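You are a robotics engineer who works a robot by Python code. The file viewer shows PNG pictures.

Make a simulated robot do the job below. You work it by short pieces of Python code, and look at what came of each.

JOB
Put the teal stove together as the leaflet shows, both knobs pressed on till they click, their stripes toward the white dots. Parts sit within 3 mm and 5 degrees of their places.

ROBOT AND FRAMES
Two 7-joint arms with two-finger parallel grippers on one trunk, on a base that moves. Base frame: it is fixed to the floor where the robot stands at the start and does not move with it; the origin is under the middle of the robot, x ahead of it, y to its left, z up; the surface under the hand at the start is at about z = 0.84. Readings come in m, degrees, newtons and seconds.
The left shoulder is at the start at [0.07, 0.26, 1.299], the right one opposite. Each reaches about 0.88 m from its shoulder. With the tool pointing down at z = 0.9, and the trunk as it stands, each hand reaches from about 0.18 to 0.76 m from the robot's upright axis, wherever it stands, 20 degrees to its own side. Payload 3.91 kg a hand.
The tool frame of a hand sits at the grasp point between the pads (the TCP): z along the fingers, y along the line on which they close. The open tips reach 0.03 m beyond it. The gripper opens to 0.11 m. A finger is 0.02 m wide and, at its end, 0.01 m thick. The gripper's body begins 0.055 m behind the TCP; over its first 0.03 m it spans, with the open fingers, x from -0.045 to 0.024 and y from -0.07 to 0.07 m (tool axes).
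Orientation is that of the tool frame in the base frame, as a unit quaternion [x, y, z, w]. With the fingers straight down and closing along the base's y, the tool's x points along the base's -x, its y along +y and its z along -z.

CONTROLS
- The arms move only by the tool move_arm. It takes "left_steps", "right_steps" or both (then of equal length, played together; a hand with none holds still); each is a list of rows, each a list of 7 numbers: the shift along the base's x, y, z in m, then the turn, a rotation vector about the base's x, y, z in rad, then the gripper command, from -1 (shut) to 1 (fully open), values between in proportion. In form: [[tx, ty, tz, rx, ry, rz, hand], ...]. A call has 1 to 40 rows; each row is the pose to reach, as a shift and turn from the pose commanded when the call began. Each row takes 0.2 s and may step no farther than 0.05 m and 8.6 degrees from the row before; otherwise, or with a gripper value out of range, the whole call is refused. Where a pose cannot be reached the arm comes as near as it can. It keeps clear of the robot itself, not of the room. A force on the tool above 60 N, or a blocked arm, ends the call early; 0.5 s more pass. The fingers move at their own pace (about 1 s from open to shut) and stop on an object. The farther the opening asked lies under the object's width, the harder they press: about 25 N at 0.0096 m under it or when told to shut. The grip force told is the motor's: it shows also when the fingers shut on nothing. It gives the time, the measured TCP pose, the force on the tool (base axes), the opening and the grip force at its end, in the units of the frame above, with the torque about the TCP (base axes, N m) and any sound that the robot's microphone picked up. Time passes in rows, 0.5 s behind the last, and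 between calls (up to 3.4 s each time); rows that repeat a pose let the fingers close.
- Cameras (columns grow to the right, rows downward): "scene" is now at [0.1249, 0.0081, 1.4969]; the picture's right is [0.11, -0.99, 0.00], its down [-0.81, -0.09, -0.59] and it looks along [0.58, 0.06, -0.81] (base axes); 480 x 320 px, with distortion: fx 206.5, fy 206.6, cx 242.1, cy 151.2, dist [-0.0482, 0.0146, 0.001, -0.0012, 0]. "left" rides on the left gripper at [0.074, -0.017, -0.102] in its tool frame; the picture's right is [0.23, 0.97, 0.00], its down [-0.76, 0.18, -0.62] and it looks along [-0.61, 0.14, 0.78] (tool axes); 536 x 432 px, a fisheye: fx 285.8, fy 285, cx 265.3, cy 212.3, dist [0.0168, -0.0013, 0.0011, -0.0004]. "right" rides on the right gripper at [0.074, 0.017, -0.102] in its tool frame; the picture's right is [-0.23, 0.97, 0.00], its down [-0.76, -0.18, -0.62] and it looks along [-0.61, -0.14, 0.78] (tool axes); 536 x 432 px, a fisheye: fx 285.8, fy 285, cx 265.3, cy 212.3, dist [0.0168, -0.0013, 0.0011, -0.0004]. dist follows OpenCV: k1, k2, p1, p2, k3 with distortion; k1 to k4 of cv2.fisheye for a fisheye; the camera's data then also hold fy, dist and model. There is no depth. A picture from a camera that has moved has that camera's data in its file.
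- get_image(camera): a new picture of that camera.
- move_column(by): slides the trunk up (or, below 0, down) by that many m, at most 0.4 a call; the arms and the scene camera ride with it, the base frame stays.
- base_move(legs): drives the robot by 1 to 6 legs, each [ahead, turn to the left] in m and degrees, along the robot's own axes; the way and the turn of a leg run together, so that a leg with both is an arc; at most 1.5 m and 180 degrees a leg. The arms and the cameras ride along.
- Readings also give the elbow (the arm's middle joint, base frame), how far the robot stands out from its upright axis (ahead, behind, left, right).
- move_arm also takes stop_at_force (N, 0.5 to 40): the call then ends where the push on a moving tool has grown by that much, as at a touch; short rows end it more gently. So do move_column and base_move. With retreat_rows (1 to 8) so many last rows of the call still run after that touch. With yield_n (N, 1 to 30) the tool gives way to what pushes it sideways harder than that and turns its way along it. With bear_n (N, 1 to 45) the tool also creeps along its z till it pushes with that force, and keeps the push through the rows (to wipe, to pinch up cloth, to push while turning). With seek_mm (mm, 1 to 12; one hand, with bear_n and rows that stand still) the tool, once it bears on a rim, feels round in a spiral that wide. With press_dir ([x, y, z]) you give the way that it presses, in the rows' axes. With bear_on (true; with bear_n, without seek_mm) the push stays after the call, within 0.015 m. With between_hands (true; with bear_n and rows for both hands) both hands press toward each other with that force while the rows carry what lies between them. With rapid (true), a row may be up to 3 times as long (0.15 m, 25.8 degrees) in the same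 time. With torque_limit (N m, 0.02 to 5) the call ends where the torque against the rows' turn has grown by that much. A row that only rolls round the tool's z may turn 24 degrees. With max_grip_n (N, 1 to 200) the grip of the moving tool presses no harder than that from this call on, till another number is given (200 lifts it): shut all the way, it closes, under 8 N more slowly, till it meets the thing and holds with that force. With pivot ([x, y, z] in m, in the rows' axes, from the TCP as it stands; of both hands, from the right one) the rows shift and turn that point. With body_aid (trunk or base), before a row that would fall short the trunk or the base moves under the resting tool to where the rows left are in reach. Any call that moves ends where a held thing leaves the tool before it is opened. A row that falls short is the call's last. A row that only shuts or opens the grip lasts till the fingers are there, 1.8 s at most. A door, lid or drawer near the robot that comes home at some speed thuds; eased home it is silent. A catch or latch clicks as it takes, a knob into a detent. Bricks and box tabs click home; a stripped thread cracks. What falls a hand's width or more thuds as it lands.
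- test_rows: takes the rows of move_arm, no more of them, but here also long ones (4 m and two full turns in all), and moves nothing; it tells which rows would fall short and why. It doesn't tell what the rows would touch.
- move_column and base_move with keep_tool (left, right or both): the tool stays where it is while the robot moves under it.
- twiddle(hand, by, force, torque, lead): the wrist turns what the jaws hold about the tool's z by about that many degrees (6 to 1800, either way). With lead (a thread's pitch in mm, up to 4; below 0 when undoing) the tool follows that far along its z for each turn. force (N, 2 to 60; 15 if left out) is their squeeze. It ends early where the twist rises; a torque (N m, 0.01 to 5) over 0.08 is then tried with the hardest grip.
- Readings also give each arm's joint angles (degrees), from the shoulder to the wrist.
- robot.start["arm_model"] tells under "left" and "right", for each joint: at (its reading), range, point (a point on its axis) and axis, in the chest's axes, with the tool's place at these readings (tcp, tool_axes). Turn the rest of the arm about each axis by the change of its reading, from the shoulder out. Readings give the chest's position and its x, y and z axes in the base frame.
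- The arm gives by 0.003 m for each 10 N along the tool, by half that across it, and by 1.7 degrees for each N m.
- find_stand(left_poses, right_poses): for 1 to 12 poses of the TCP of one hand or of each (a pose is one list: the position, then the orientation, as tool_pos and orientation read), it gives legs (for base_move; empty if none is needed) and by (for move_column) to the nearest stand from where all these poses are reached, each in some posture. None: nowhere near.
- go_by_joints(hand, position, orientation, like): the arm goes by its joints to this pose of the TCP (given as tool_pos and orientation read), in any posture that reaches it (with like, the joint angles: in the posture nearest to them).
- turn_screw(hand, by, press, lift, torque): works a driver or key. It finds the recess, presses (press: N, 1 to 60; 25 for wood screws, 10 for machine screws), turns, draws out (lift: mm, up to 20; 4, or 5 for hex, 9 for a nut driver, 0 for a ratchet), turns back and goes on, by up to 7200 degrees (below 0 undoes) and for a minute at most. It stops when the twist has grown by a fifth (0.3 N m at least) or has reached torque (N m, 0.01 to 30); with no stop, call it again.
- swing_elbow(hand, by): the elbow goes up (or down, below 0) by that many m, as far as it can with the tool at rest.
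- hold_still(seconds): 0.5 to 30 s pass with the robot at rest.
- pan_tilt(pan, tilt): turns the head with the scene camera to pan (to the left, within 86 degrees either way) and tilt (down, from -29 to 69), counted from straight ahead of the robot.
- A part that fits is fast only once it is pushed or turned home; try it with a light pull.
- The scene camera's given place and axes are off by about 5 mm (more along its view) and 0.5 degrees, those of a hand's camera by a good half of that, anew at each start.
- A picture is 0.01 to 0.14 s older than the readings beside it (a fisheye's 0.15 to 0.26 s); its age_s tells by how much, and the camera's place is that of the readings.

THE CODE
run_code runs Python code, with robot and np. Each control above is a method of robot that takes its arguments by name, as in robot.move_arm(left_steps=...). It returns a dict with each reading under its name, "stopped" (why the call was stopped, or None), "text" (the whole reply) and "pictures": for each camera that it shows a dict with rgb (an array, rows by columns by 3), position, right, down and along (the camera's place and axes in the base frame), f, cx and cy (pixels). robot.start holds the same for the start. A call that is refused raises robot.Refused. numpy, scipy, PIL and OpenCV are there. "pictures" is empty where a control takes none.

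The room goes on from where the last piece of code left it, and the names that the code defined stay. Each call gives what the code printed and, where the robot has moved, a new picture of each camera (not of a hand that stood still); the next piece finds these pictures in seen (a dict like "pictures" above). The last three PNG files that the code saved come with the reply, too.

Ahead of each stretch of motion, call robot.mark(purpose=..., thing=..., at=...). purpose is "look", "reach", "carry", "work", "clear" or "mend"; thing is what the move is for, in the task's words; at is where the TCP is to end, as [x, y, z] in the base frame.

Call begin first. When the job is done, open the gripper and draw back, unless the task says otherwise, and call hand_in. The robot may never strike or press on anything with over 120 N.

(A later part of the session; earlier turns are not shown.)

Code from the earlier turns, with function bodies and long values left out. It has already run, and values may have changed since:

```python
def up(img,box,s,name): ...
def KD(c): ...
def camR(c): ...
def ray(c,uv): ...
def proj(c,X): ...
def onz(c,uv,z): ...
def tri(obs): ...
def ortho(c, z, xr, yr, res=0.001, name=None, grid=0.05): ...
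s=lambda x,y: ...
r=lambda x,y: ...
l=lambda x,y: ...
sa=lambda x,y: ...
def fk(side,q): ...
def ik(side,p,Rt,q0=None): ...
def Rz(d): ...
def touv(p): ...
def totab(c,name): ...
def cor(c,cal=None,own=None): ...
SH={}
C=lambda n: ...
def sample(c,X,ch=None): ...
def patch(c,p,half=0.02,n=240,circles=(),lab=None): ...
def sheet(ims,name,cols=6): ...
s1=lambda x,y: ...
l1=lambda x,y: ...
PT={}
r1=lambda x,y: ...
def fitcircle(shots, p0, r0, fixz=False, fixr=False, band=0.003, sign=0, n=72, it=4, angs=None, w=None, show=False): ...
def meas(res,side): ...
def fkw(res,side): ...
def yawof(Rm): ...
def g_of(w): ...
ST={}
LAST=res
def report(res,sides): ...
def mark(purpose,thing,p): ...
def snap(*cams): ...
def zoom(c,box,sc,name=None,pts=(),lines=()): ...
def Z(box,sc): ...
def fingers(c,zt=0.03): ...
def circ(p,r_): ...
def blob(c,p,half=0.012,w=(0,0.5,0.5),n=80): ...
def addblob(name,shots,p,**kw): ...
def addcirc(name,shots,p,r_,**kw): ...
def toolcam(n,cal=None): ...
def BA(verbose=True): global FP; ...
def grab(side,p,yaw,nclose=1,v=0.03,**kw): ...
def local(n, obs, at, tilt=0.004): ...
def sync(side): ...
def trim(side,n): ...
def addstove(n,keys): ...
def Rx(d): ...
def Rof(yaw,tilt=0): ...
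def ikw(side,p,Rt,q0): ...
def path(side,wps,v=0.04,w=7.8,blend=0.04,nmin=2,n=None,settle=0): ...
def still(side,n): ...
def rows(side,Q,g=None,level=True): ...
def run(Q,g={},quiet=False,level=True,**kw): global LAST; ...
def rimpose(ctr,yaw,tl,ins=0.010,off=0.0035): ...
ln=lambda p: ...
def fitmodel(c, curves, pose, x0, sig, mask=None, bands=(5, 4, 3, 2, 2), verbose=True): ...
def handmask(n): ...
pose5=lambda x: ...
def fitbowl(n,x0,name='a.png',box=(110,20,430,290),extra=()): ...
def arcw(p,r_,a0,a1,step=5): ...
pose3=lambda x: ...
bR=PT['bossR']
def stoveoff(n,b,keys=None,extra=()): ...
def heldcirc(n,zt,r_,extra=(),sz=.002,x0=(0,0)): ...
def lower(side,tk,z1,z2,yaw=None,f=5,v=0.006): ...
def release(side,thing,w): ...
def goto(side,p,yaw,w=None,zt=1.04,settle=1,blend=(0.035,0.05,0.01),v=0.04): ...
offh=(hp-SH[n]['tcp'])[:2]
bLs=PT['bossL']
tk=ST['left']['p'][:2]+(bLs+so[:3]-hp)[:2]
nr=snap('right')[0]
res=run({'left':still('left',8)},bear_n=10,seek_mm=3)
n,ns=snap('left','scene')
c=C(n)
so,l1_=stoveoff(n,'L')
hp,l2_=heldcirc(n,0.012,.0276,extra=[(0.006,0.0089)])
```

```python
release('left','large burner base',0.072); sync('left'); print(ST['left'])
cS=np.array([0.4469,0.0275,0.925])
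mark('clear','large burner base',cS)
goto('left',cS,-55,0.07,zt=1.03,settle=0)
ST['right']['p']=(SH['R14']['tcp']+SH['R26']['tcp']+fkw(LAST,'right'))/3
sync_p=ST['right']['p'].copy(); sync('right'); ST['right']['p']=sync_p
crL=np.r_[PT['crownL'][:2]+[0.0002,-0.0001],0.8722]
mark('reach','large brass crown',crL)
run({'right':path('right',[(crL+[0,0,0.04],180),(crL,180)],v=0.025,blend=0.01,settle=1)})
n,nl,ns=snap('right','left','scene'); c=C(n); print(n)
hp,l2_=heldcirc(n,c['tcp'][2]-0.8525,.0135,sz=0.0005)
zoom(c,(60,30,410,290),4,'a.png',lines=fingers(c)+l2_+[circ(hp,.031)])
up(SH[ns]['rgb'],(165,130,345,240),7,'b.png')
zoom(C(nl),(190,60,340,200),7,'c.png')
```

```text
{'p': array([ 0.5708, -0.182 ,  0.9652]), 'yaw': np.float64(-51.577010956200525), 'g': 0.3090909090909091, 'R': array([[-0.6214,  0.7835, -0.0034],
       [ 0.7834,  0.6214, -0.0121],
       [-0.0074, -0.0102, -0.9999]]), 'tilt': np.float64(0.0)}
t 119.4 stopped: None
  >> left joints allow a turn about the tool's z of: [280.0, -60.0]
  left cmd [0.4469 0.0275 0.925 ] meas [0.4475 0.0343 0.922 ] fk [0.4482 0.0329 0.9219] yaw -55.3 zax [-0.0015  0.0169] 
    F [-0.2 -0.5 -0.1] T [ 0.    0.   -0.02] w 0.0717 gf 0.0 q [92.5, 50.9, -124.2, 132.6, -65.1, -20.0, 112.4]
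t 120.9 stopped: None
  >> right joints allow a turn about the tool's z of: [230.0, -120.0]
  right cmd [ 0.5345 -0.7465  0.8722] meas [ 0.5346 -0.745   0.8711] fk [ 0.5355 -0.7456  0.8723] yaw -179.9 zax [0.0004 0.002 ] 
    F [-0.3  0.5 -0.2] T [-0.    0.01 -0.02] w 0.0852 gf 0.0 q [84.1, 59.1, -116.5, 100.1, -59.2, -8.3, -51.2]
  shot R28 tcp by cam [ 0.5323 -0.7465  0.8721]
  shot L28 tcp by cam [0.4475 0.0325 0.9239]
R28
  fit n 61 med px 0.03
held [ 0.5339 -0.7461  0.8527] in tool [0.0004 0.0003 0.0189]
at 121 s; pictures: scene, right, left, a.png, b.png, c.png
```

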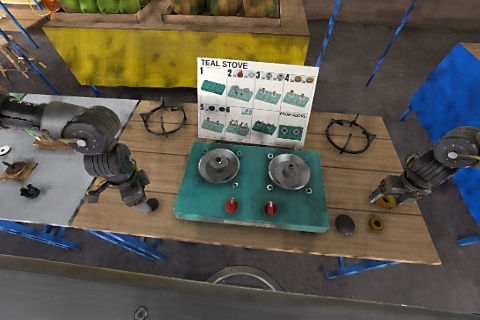

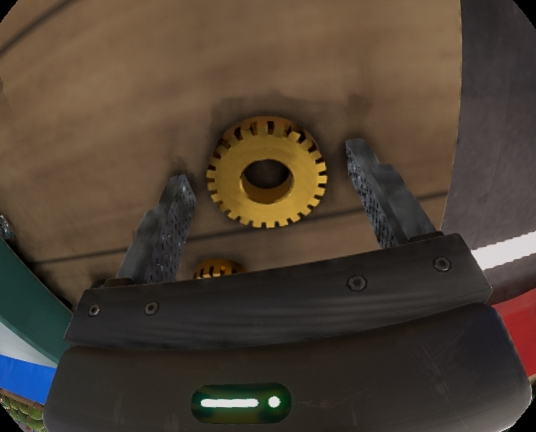

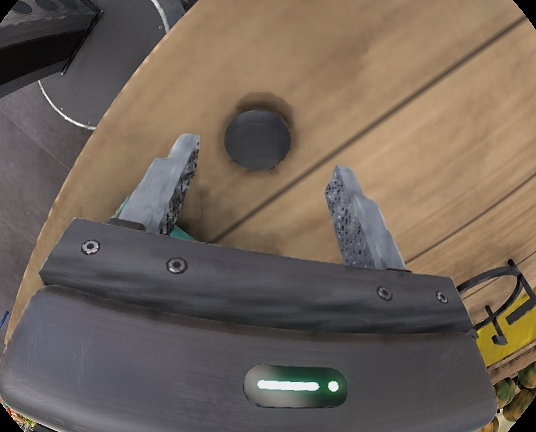

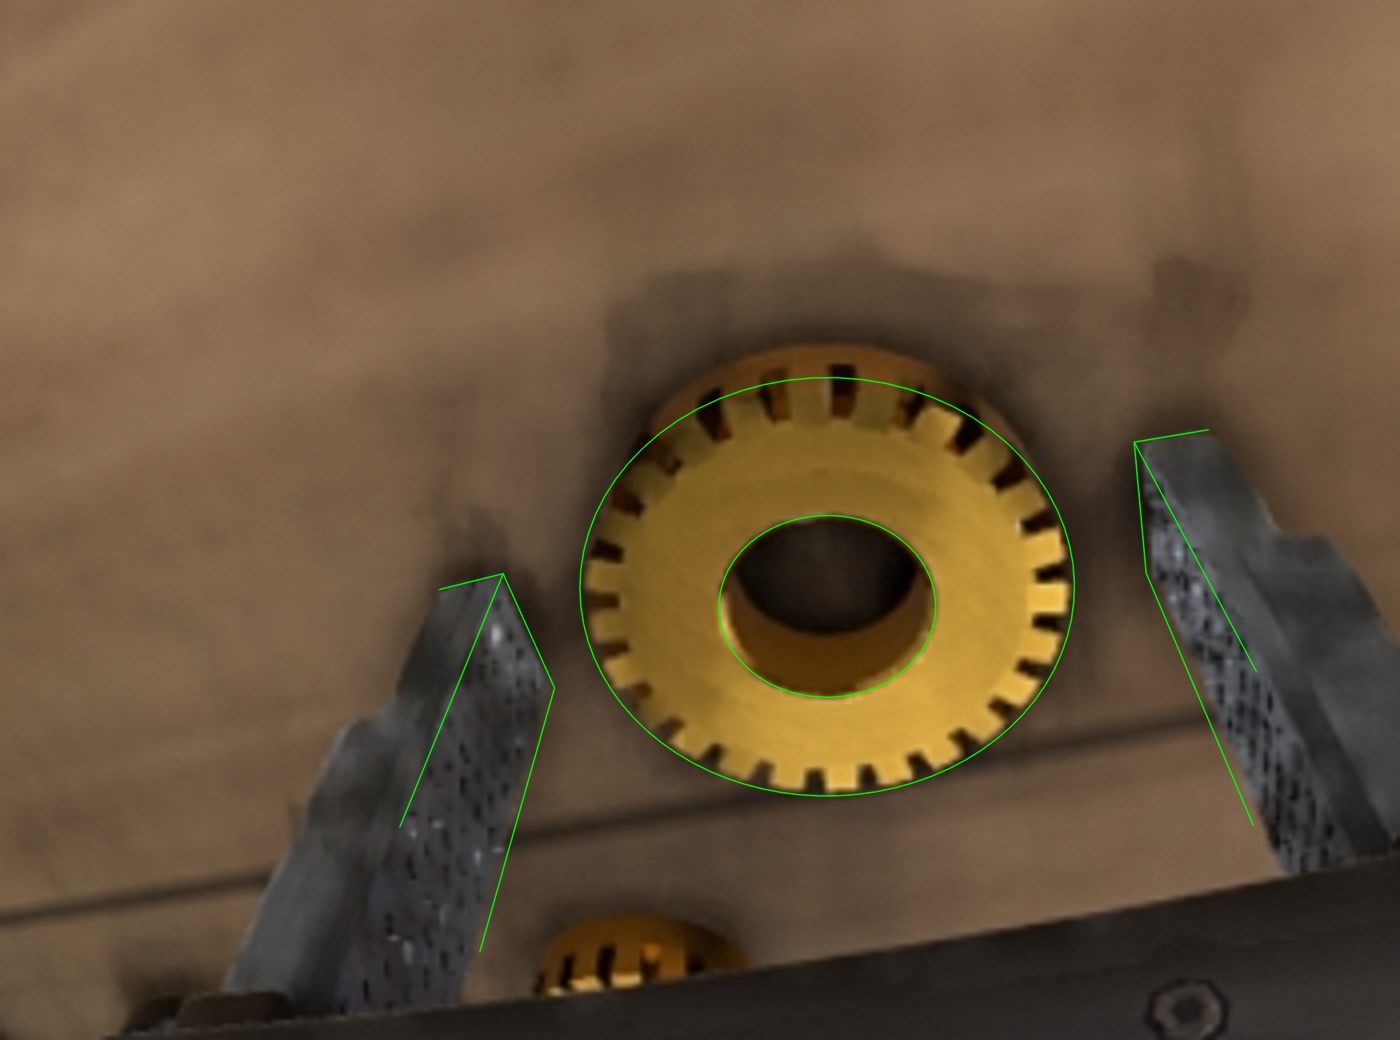

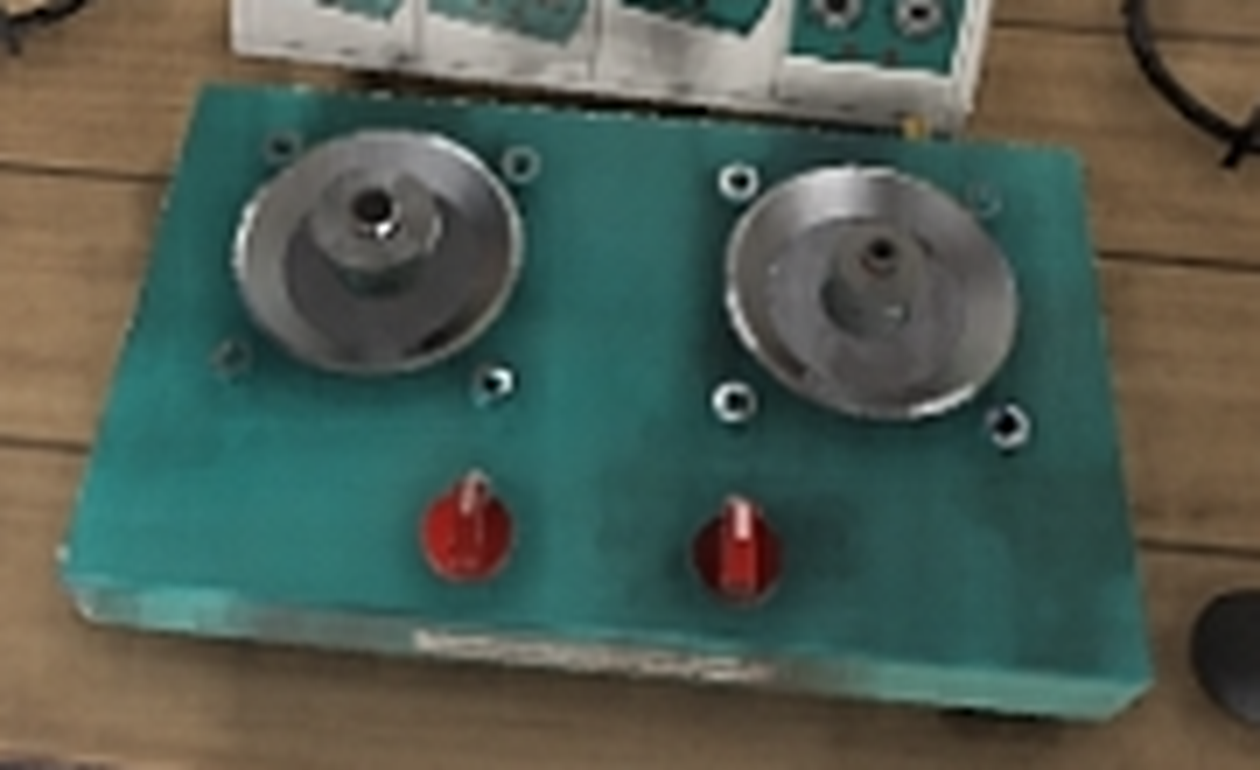

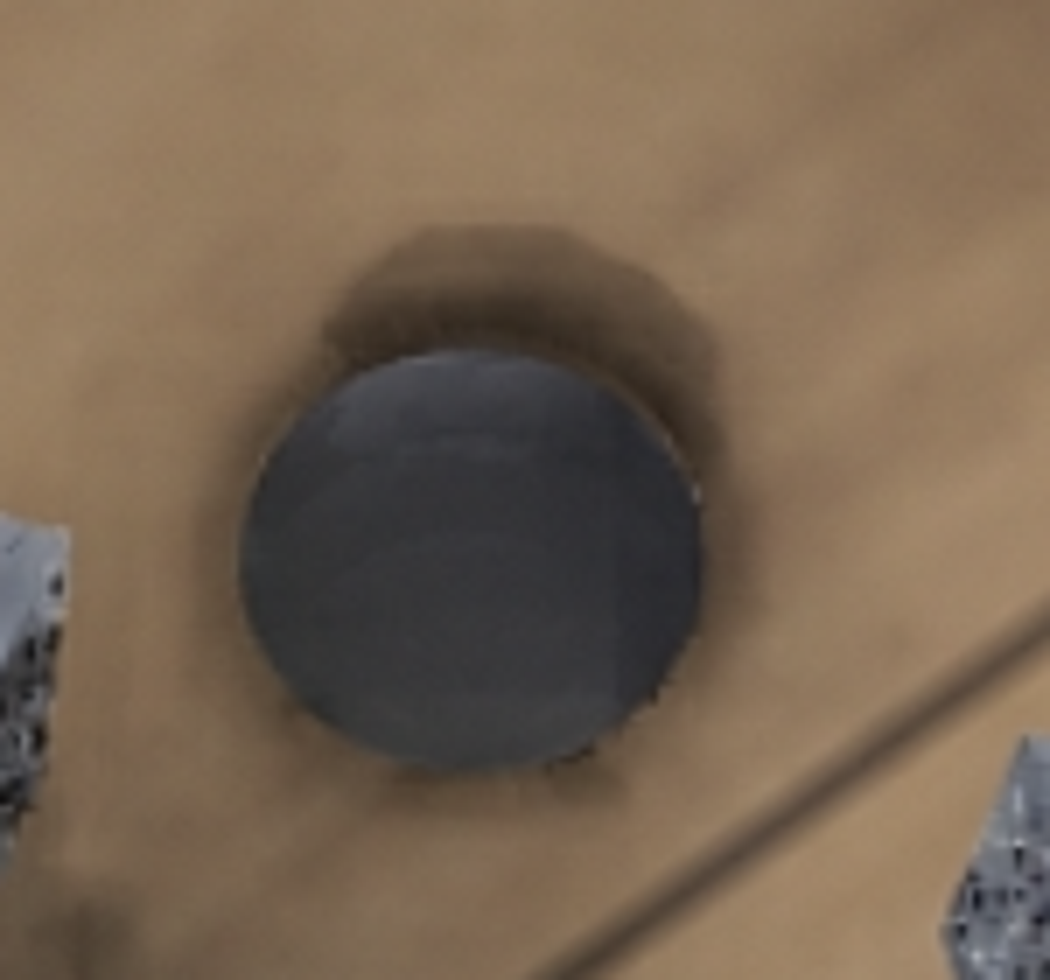

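```python
sync('left'); trim('left','L28'); trim('right','R28')
res=run({'right':still('right',2)},{'right':-1.0})
assert 0.055<res['right_gripper_width']<0.063
mark('carry','large brass crown',np.r_[bLs[:2],0.984])
run({'right':path('right',[((*ST['right']['p'][:2],1.065),180),((*bLs[:2],1.065),180),((*bLs[:2],1.04),180)],blend=[0.06,0.04],settle=2)})
n,ns=snap('right','scene'); c=C(n); print(n)
so,l1_=stoveoff(n,'L'); hp,l2_=heldcirc(n,0.019,.0135,sz=0.0005)
fl=bLs+so[:3]+[0,0,0.0203]; cv_=[arcw(fl,.028,-75,55,3)]
o=fitmodel(c,cv_,pose3,np.zeros(3),np.array([.003,.003,.0002]),handmask(n),bands=(3,2,2)); print('flange off',o)
zoom(c,(100,0,436,290),4,'a.png',lines=l1_+l2_+[cv_[0]+o])
print((fl+o-hp))
```

```text
t 122.1 stopped: None
  >> right joints allow a turn about the tool's z of: [230.0, -120.0]
  right cmd [ 0.5342 -0.7459  0.8719] meas [ 0.5346 -0.7453  0.8709] fk [ 0.5354 -0.7458  0.8717] yaw -179.9 zax [0.0024 0.0015] 
    F [-0.3 -0.4  0.6] T [ 0.    0.   -0.01] w 0.0587 gf 24.1 q [84.0, 59.1, -116.5, 100.0, -59.1, -8.3, -51.3]
t 127.2 stopped: None
  >> right joints allow a turn about the tool's z of: [170.0, -80.0]
  right cmd [ 0.5705 -0.1836  1.04  ] meas [ 0.5712 -0.1849  1.0391] fk [ 0.571  -0.1836  1.04  ] yaw -179.9 zax [0.0004 0.002 ] 
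    F [-0.2 -0.8 -1. ] T [ 0.01  0.   -0.01] w 0.0587 gf 24.7 q [104.1, -19.4, -110.4, 74.9, -68.9, 19.2, 4.7]
  shot R29 tcp by cam [ 0.568  -0.1843  1.0406]
R29
  fit n 340 med px 0.23
stove off mm [-0.1  -1.54 -0.27] yaw 0.06
  fit n 69 med px 0.47
held [ 0.5679 -0.1847  1.017 ] in tool [-0.0017  0.0001  0.0228]
  fit n 39 med px 0.24
flange off [ 0.0006  0.0003 -0.    ]
[ 0.0031 -0.0002 -0.0659]
at 127 s; pictures: scene, right, a.png
```

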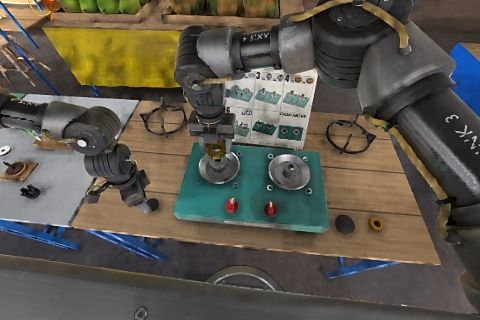

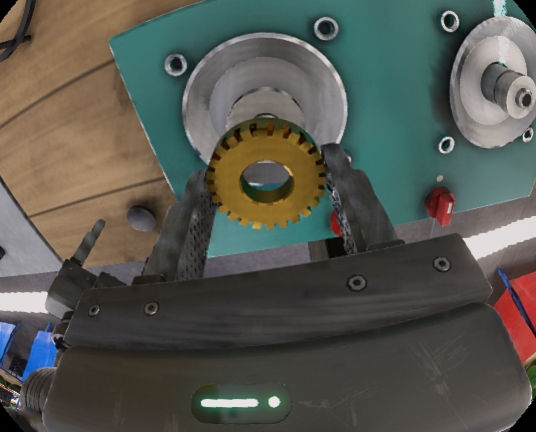

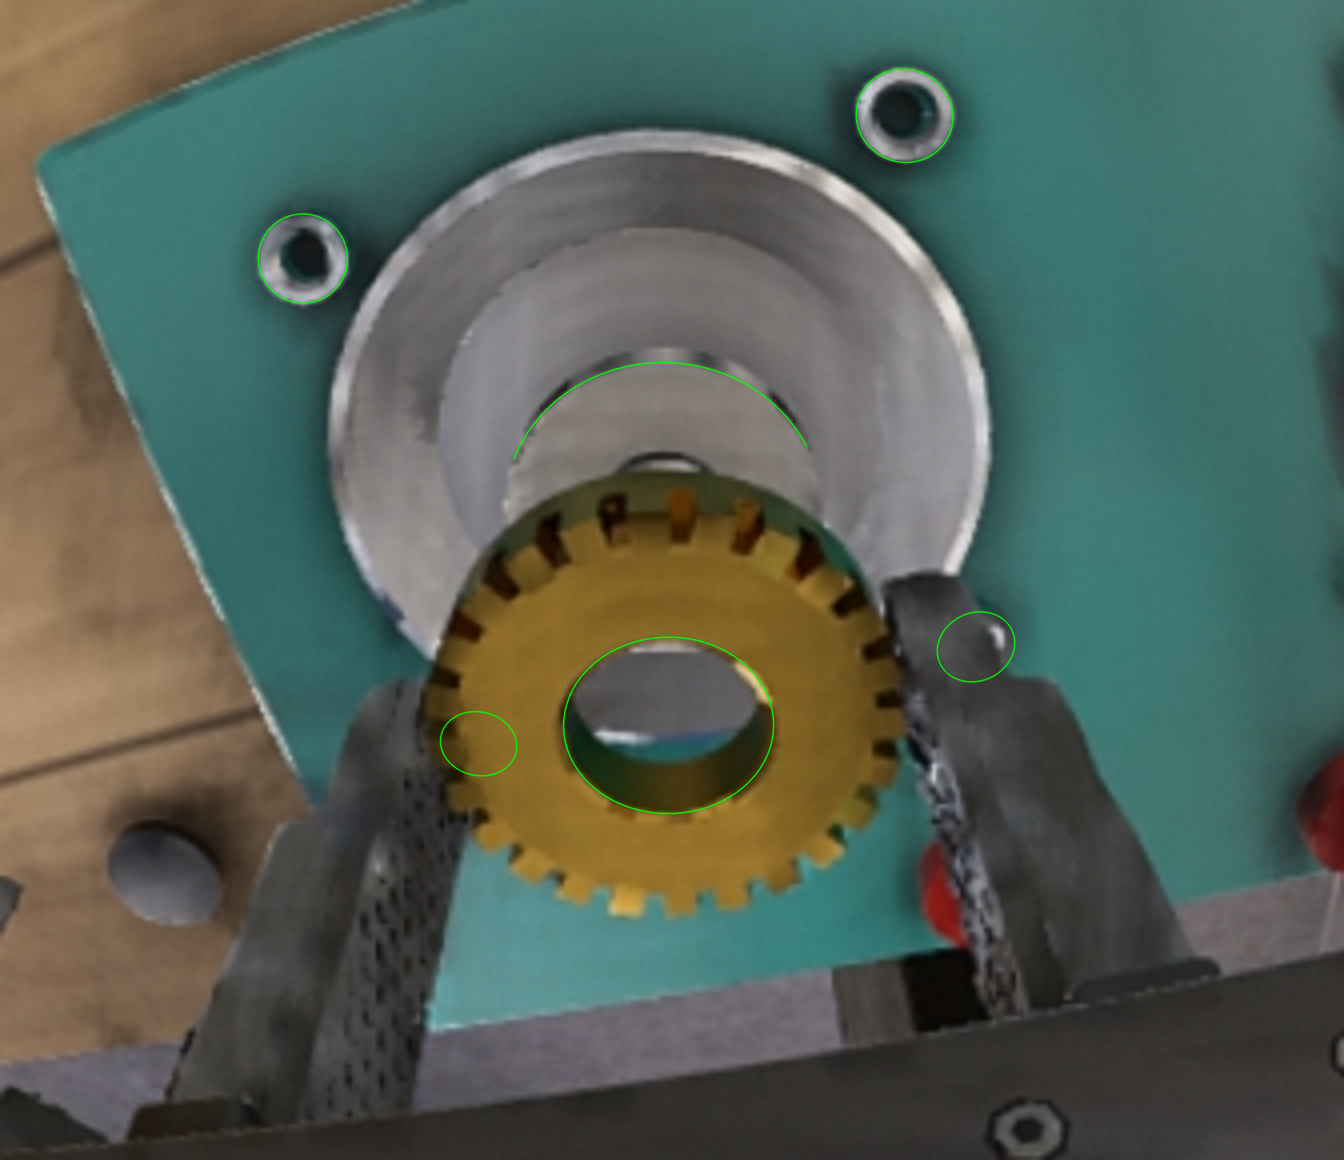

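```python
pose2=lambda x:(np.eye(3),np.r_[x,0])
def held2(n,arcs,x0=(0,0),bands=(3,2,2)):
    # arcs: (z in tool, radius, from, to) about the tool's +x
    tc=toolcam(n); cv_=[arcw((0,0,z),r_,a0,a1,3) for z,r_,a0,a1 in arcs]
    x=fitmodel(tc,cv_,pose2,x0,np.array([.003,.003]),handmask(n),bands=bands); c=C(n)
    print('in tool',x); return x,[(k+np.r_[x,0])@c['Rt'].T+c['tcp'] for k in cv_]
for nn in('R28','R29'):
    held2(nn,[(0.0192,0.0138,0,360)]); held2(nn,[(0.0325,0.030,-60,60)]); xk,l2_=held2(nn,[(0.0325,0.030,-60,60),(0.0202,0.030,100,260)])
print(fitcircle([toolcam('R29')],(0,0,0.0192),0.0135,fixz=True,band=0.0015,w=(1,0.3,-1.3),sign=1))
hp=c['tcp']+c['Rt']@np.r_[xk,0.0325]; print(fl+o-hp, fl-hp)
zoom(c,(180,70,350,240),7,'a.png',lines=l2_+[cv_[0]+o,circ(fl+o,0.0122)])
```

```text
fit n 111 med px 0.48
in tool [0.0001 0.0002]
  fit n 39 med px 0.01
in tool [0.0006 0.0005]
  fit n 80 med px 0.46
in tool [0.0005 0.0006]
  fit n 81 med px 0.29
in tool [-0.0005  0.    ]
  fit n 37 med px 0.01
in tool [0.0001 0.0002]
  fit n 48 med px 0.23
in tool [0.0002 0.0003]
(array([0.0004, 0.0003, 0.0192]), 0.01279, 0.16)
[ 0.0012 -0.     -0.0562] [ 0.0006 -0.0003 -0.0562]
at 127 s; pictures: a.png
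```

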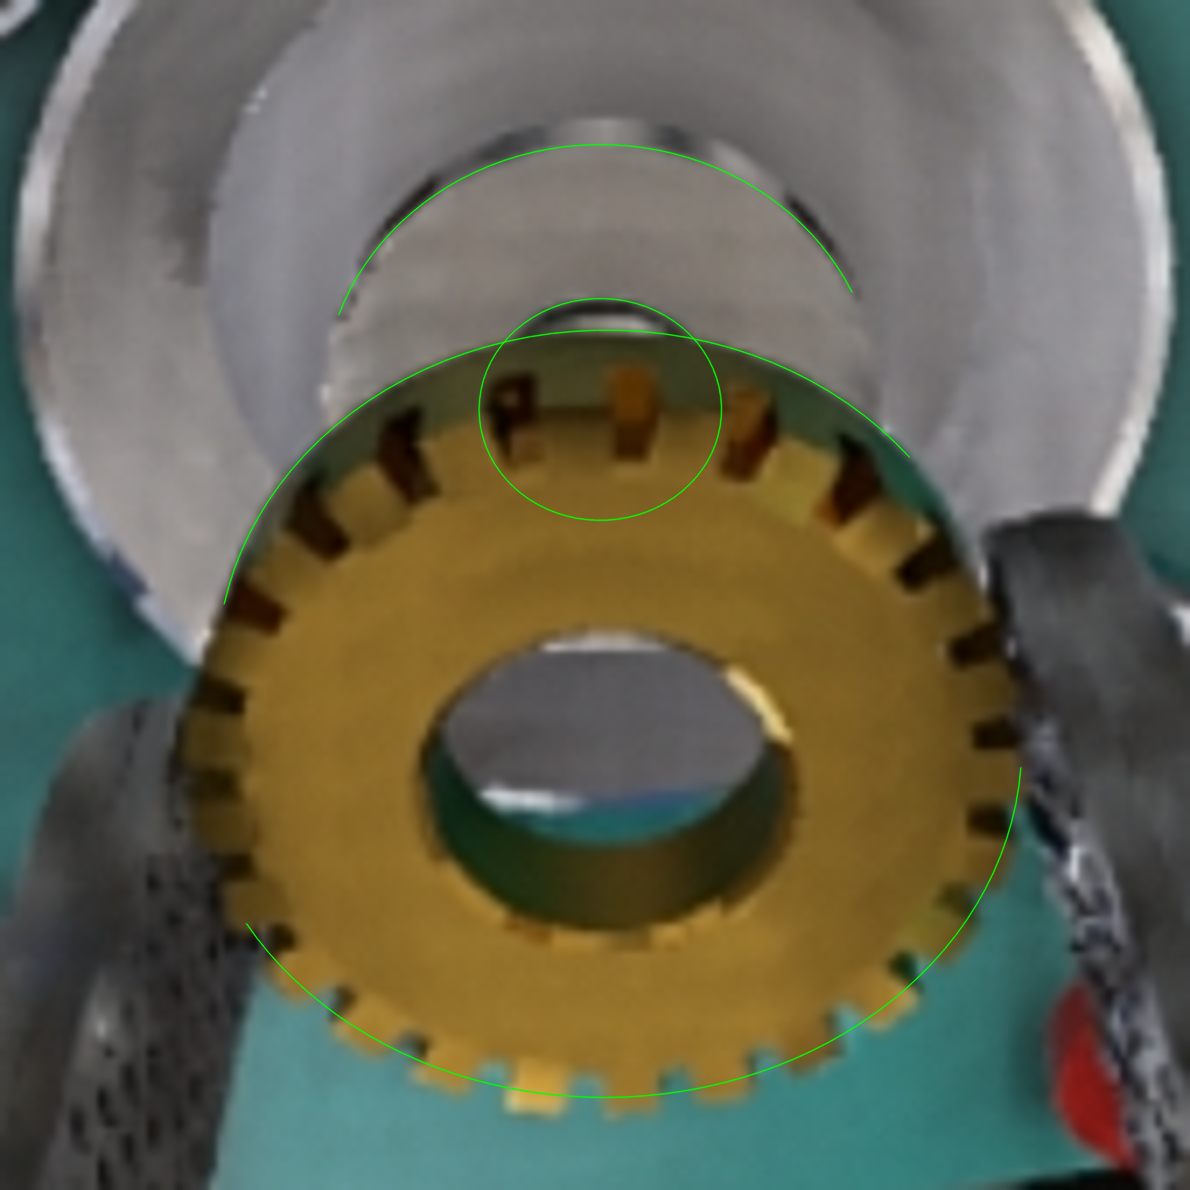

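```python
tk=ST['right']['p'][:2]+[0.0009,-0.0002]
def lower2(side,tk,z1,z2,yaw=None,f=5):
    yaw=ST[side]['yaw'] if yaw is None else yaw
    run({side:path(side,[((*tk,(z1+ST[side]['p'][2])/2),yaw),((*tk,z1),yaw)],v=0.02,blend=0.005)},quiet=True)
    return run({side:path(side,[((*tk,z2),yaw)],v=0.003)},stop_at_force=f)
res=lower2('right',tk,0.996,0.978)
n,ns=snap('right','scene'); c=C(n); print(n)
so,l1_=stoveoff(n,'L'); xk,l2_=held2(n,[(0.0325,0.030,-60,60),(0.0192,0.030,100,260)])
print(bLs+so[:3]+[0,0,0.0203]-(c['tcp']+c['Rt']@np.r_[xk,0.0325]))
zoom(c,(100,0,436,290),4,'a.png',lines=l1_+l2_)
```

```text
t 130.8 stopped: stopped in row 8 (right hand): the force on the tool changed by as much as was asked; the commanded pose now lies on the row's line, as far along as the tool got
  >> right joints allow a turn about the tool's z of: [170.0, -180.0]
  >> stopped in row 8 (right hand): the force on the tool changed by as much as was asked; the commanded pose now lies on the row's line, as far along as the tool got
  right cmd [ 0.5711 -0.1834  0.9833] meas [ 0.572  -0.183   0.9835] fk [ 0.5728 -0.1829  0.9835] yaw -179.9 zax [0.0024 0.0015] 
    F [-0.3 -1.4  0. ] T [-0.02 -0.01  0.  ] w 0.0587 gf 24.6 q [97.7, -20.8, -114.6, 71.5, -66.0, 15.2, 3.3]
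  shot R30 tcp by cam [ 0.5703 -0.1836  0.983 ]
R30
  fit n 304 med px 0.25
stove off mm [-0.53 -0.15  0.29] yaw 0.13
  fit n 63 med px 0.95
in tool [-0.      0.0002]
[-0.0013 -0.0003  0.001 ]
at 131 s; pictures: scene, right, a.png
```

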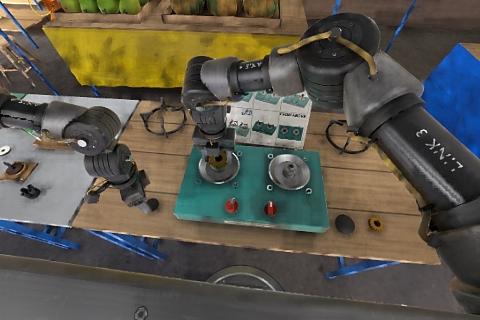

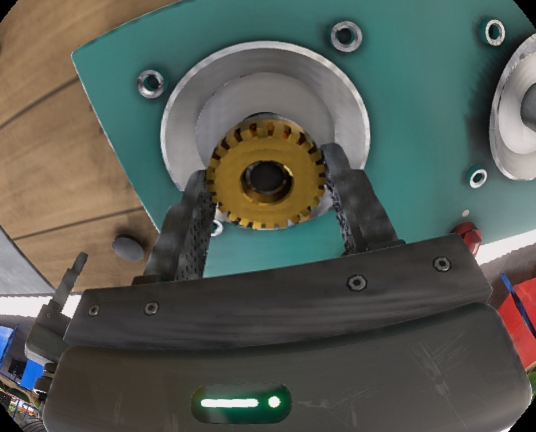

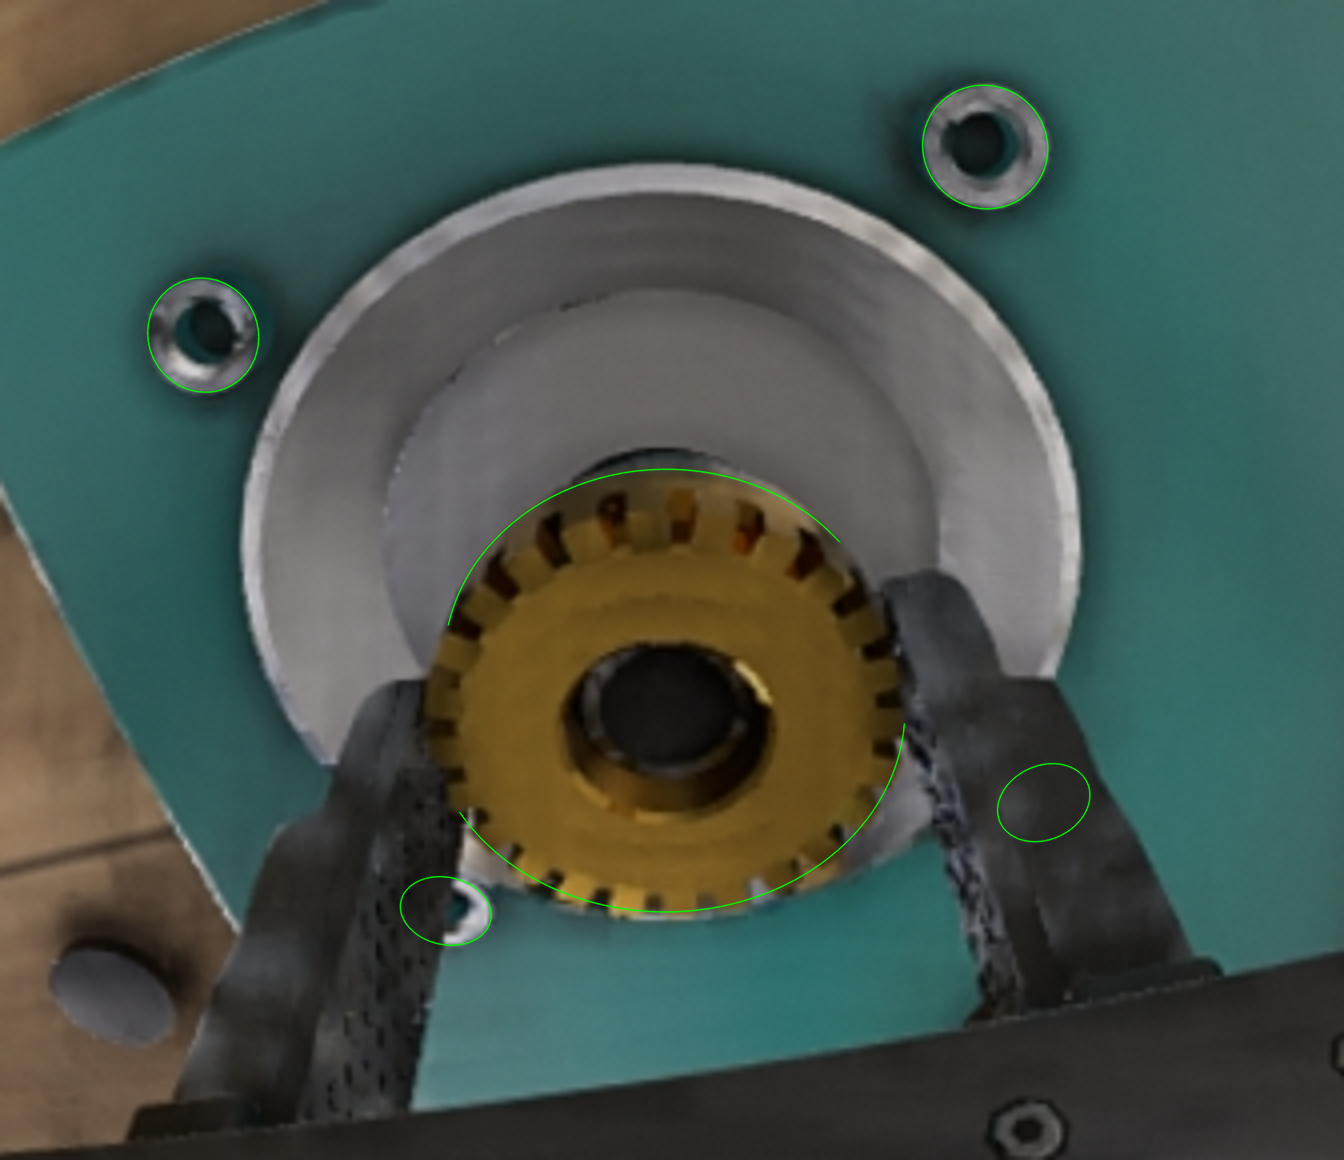

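```python
release('right','large brass crown',0.076)
crS=np.r_[PT['crownS'][:2],0.872]
mark('reach','small brass crown',crS)
goto('right',crS,180,0.07,zt=1.05,settle=1)
n,ns=snap('right','scene'); trim('right',n)
xk,l2_=held2(n,[(0.0325,0.0225,-60,60)],bands=(4,3,2)); zoom(C(n),(100,60,436,290),4,'b.png',lines=l2_)
assert np.abs(xk).max()<0.003
res=run({'right':still('right',2)},{'right':-1.0})
assert 0.040<res['right_gripper_width']<0.048
rc=(res['right_gripper_width']+0.0013)/2
mark('carry','small brass crown',np.r_[bR[:2],0.984])
run({'right':path('right',[((*ST['right']['p'][:2],1.05),180),((*bR[:2],1.05),180),((*bR[:2],1.03),180)],blend=[0.05,0.04],settle=2)})
n,ns=snap('right','scene'); c=C(n); print(n)
so,l1_=stoveoff(n,'R'); xk,l2_=held2(n,[(0.0325,rc,-60,60),(0.0182,rc,100,260)])
fl=bR+so[:3]+[0,0,0.0200]; cv_=[arcw(fl,.020,-75,55,3)]
o=np.r_[fitmodel(c,cv_,pose2,np.zeros(2),np.array([.003,.003]),handmask(n),bands=(2,2,2)),0]; print('flange off',o)
hp=c['tcp']+c['Rt']@np.r_[xk,0.0325]; print(fl+o-hp, fl-hp)
zoom(c,(100,0,436,290),4,'a.png',lines=l1_+l2_+[cv_[0]+o])
```

```text
t 135.9 stopped: None
  >> right joints allow a turn about the tool's z of: [210.0, -130.0]
  right cmd [ 0.4502 -0.6929  0.872 ] meas [ 0.4497 -0.6917  0.8716] fk [ 0.4504 -0.6938  0.8723] yaw -179.9 zax [-0.0015  0.0024] 
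    F [ 0.1 -0.3  0.3] T [-0.02  0.01 -0.01] w 0.0695 gf 0.0 q [83.5, 60.8, -121.2, 120.0, -58.4, -20.3, -36.5]
  shot R31 tcp by cam [ 0.4496 -0.6928  0.8724]
  fit n 35 med px 0.28
in tool [ 0.0014 -0.0007]
t 137.1 stopped: None
  >> right joints allow a turn about the tool's z of: [210.0, -130.0]
  right cmd [ 0.4499 -0.6928  0.8721] meas [ 0.4499 -0.6917  0.8717] fk [ 0.4509 -0.694   0.8721] yaw -179.9 zax [-0.0015  0.0024] 
    F [-0.6 -0.7  0.1] T [-0.01  0.02  0.04] w 0.043 gf 24.4 q [83.5, 60.8, -121.2, 119.9, -58.4, -20.3, -36.5]
t 140.6 stopped: None
  >> right joints allow a turn about the tool's z of: [170.0, -180.0]
  right cmd [ 0.57   -0.4076  1.03  ] meas [ 0.5709 -0.409   1.0299] fk [ 0.5706 -0.4085  1.0309] yaw -179.9 zax [-0.0015  0.0024] 
    F [ 0.   0.  -0.8] T [ 0.02  0.01 -0.05] w 0.043 gf 24.9 q [105.0, 14.1, -113.3, 109.1, -66.9, 7.6, 2.8]
  shot R32 tcp by cam [ 0.569  -0.4078  1.0286]
R32
  fit n 302 med px 0.22
stove off mm [-0.07  0.57 -1.85] yaw -0.03
  fit n 72 med px 0.27
in tool [ 0.     -0.0001]
  fit n 41 med px 0.50
flange off [-0.0006 -0.0003  0.    ]
[-0.0005  0.0009 -0.0475] [ 0.0001  0.0012 -0.0475]
at 141 s; pictures: scene, right, b.png, a.png
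```

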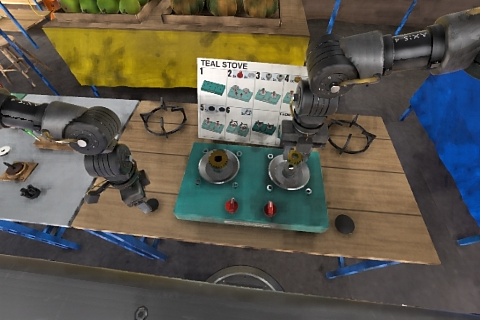

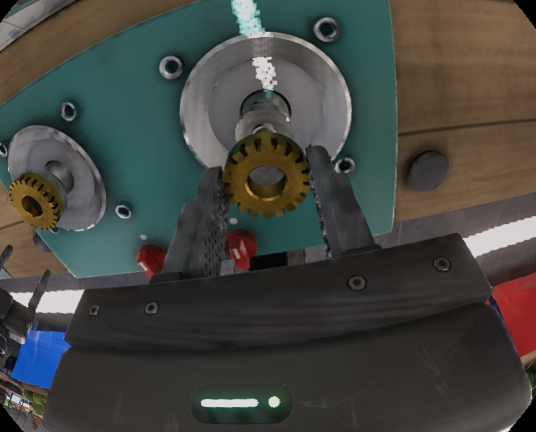

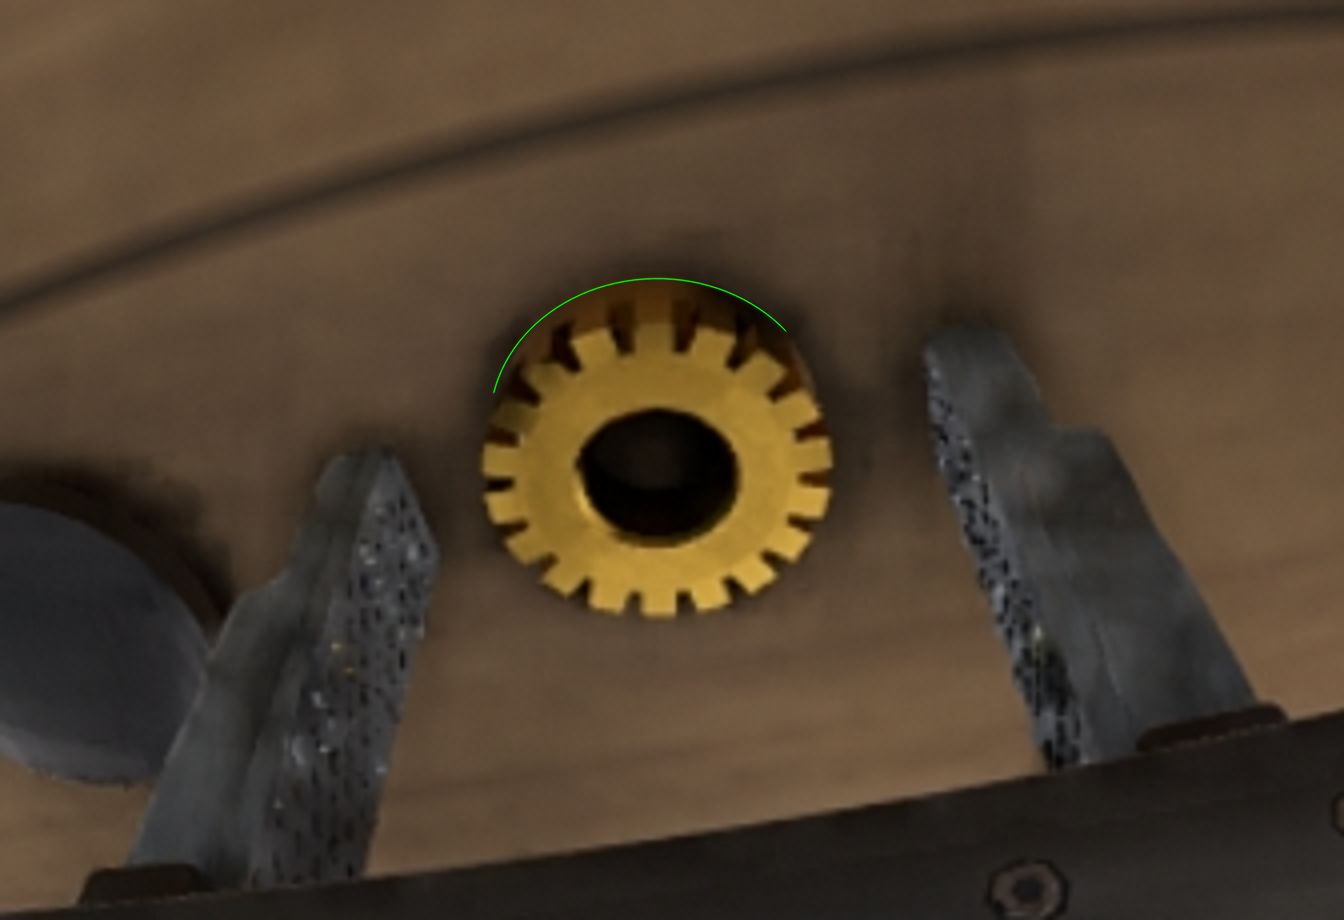

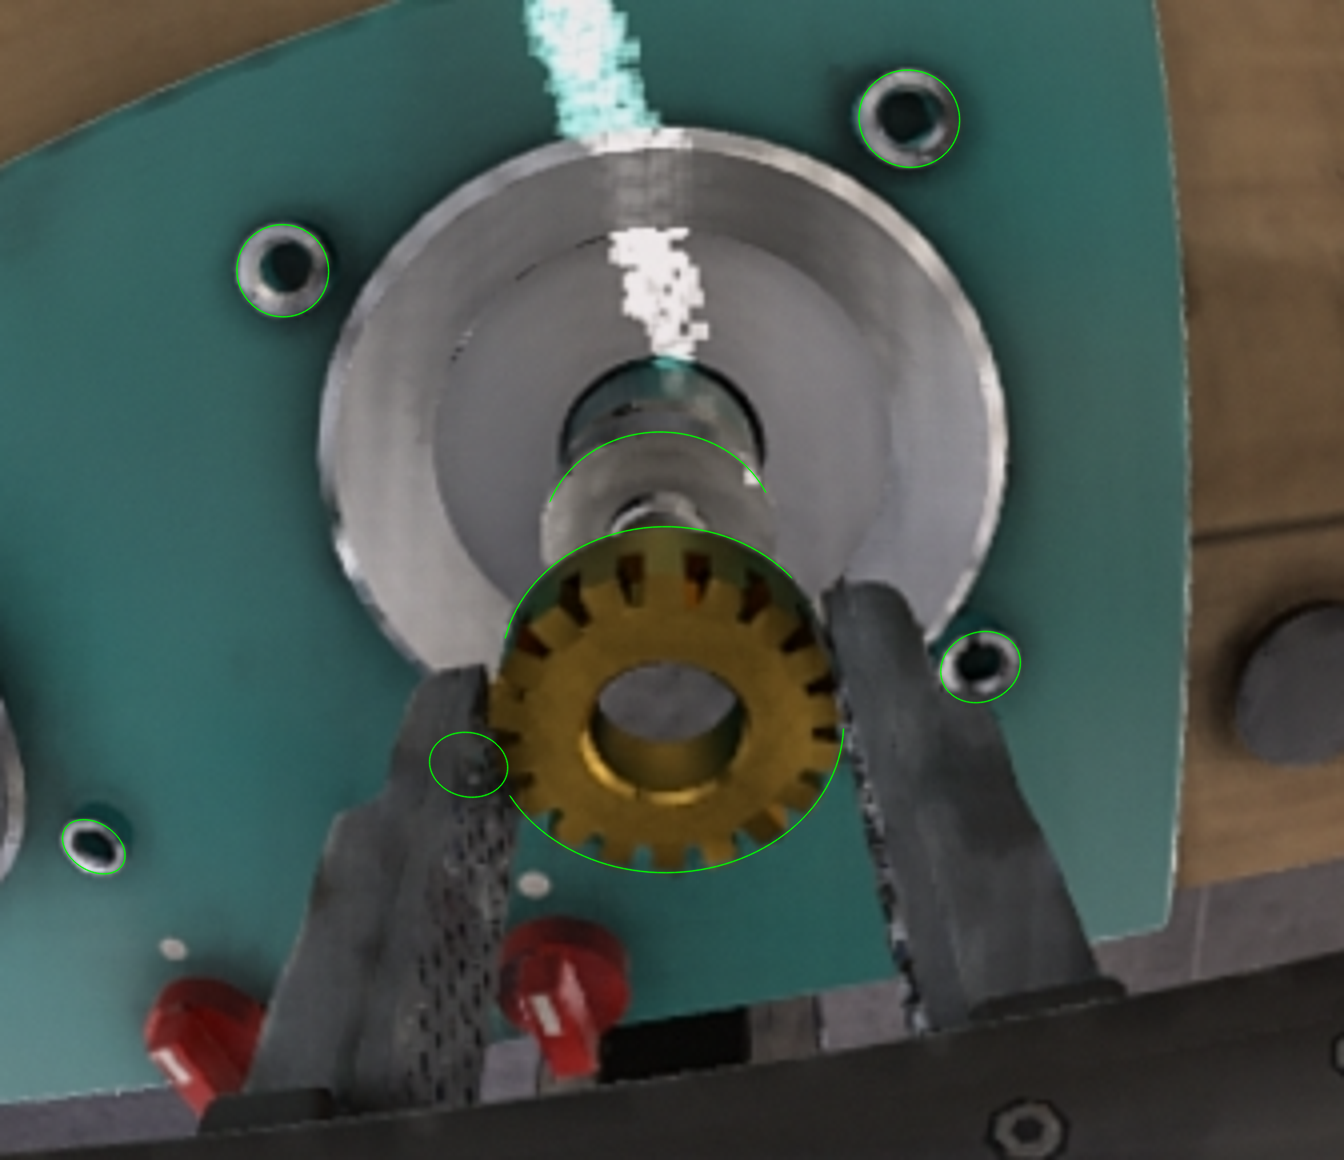

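```python
tk=ST['right']['p'][:2]+[-0.0005,0.001]
res=lower2('right',tk,0.995,0.977)
n,ns=snap('right','scene'); c=C(n); print(n)
so,l1_=stoveoff(n,'R')
print(bR+so[:3]+[0,0,0.0200]-(c['tcp']+c['Rt']@np.r_[xk,0.0325]))
zoom(c,(100,0,536,290),3,'a.png',lines=l1_)
sheet([zoom(C('R31'),(50,160,170,280),5),zoom(C('R6'),(410,160,510,260),6),zoom(C('R30'),(90,210,165,285),8),zoom(C('R10'),(180,195,255,270),8)],'b.png',2)
print('capL',fitcircle(['R6','R31','R32',n],(0.4405,-0.5914,0.85),0.029,band=0.003,w=(-1,0,1),sign=-1))
print('capS',fitcircle(['L19','L28','R29','R30'],(0.4469,0.0275,0.85),0.021,band=0.003,w=(-1,0,1),sign=-1))
```

```text
t 143.8 stopped: stopped in row 7 (right hand): the force on the tool changed by as much as was asked; the commanded pose now lies on the row's line, as far along as the tool got
  >> right joints allow a turn about the tool's z of: [170.0, -180.0]
  >> stopped in row 7 (right hand): the force on the tool changed by as much as was asked; the commanded pose now lies on the row's line, as far along as the tool got
  right cmd [ 0.57   -0.4069  0.9842] meas [ 0.5712 -0.4061  0.984 ] fk [ 0.5705 -0.4063  0.9841] yaw -179.9 zax [-0.0015  0.0024] 
    F [ 0.1 -0.3  0.7] T [-0.01 -0.   -0.01] w 0.043 gf 25.0 q [99.5, 13.0, -115.5, 106.3, -65.1, 2.7, 1.1]
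  shot R33 tcp by cam [ 0.5687 -0.4075  0.9844]
R33
  fit n 336 med px 0.23
stove off mm [-0.22 -0.04  0.18] yaw 0.03
[-0.0001 -0.001  -0.0004]
capL (array([ 0.4419, -0.5904,  0.8499]), 0.02986, 0.44)
capS (array([0.4467, 0.0271, 0.8513]), 0.0222, 0.46)
at 144 s; pictures: scene, right, a.png, b.png
```

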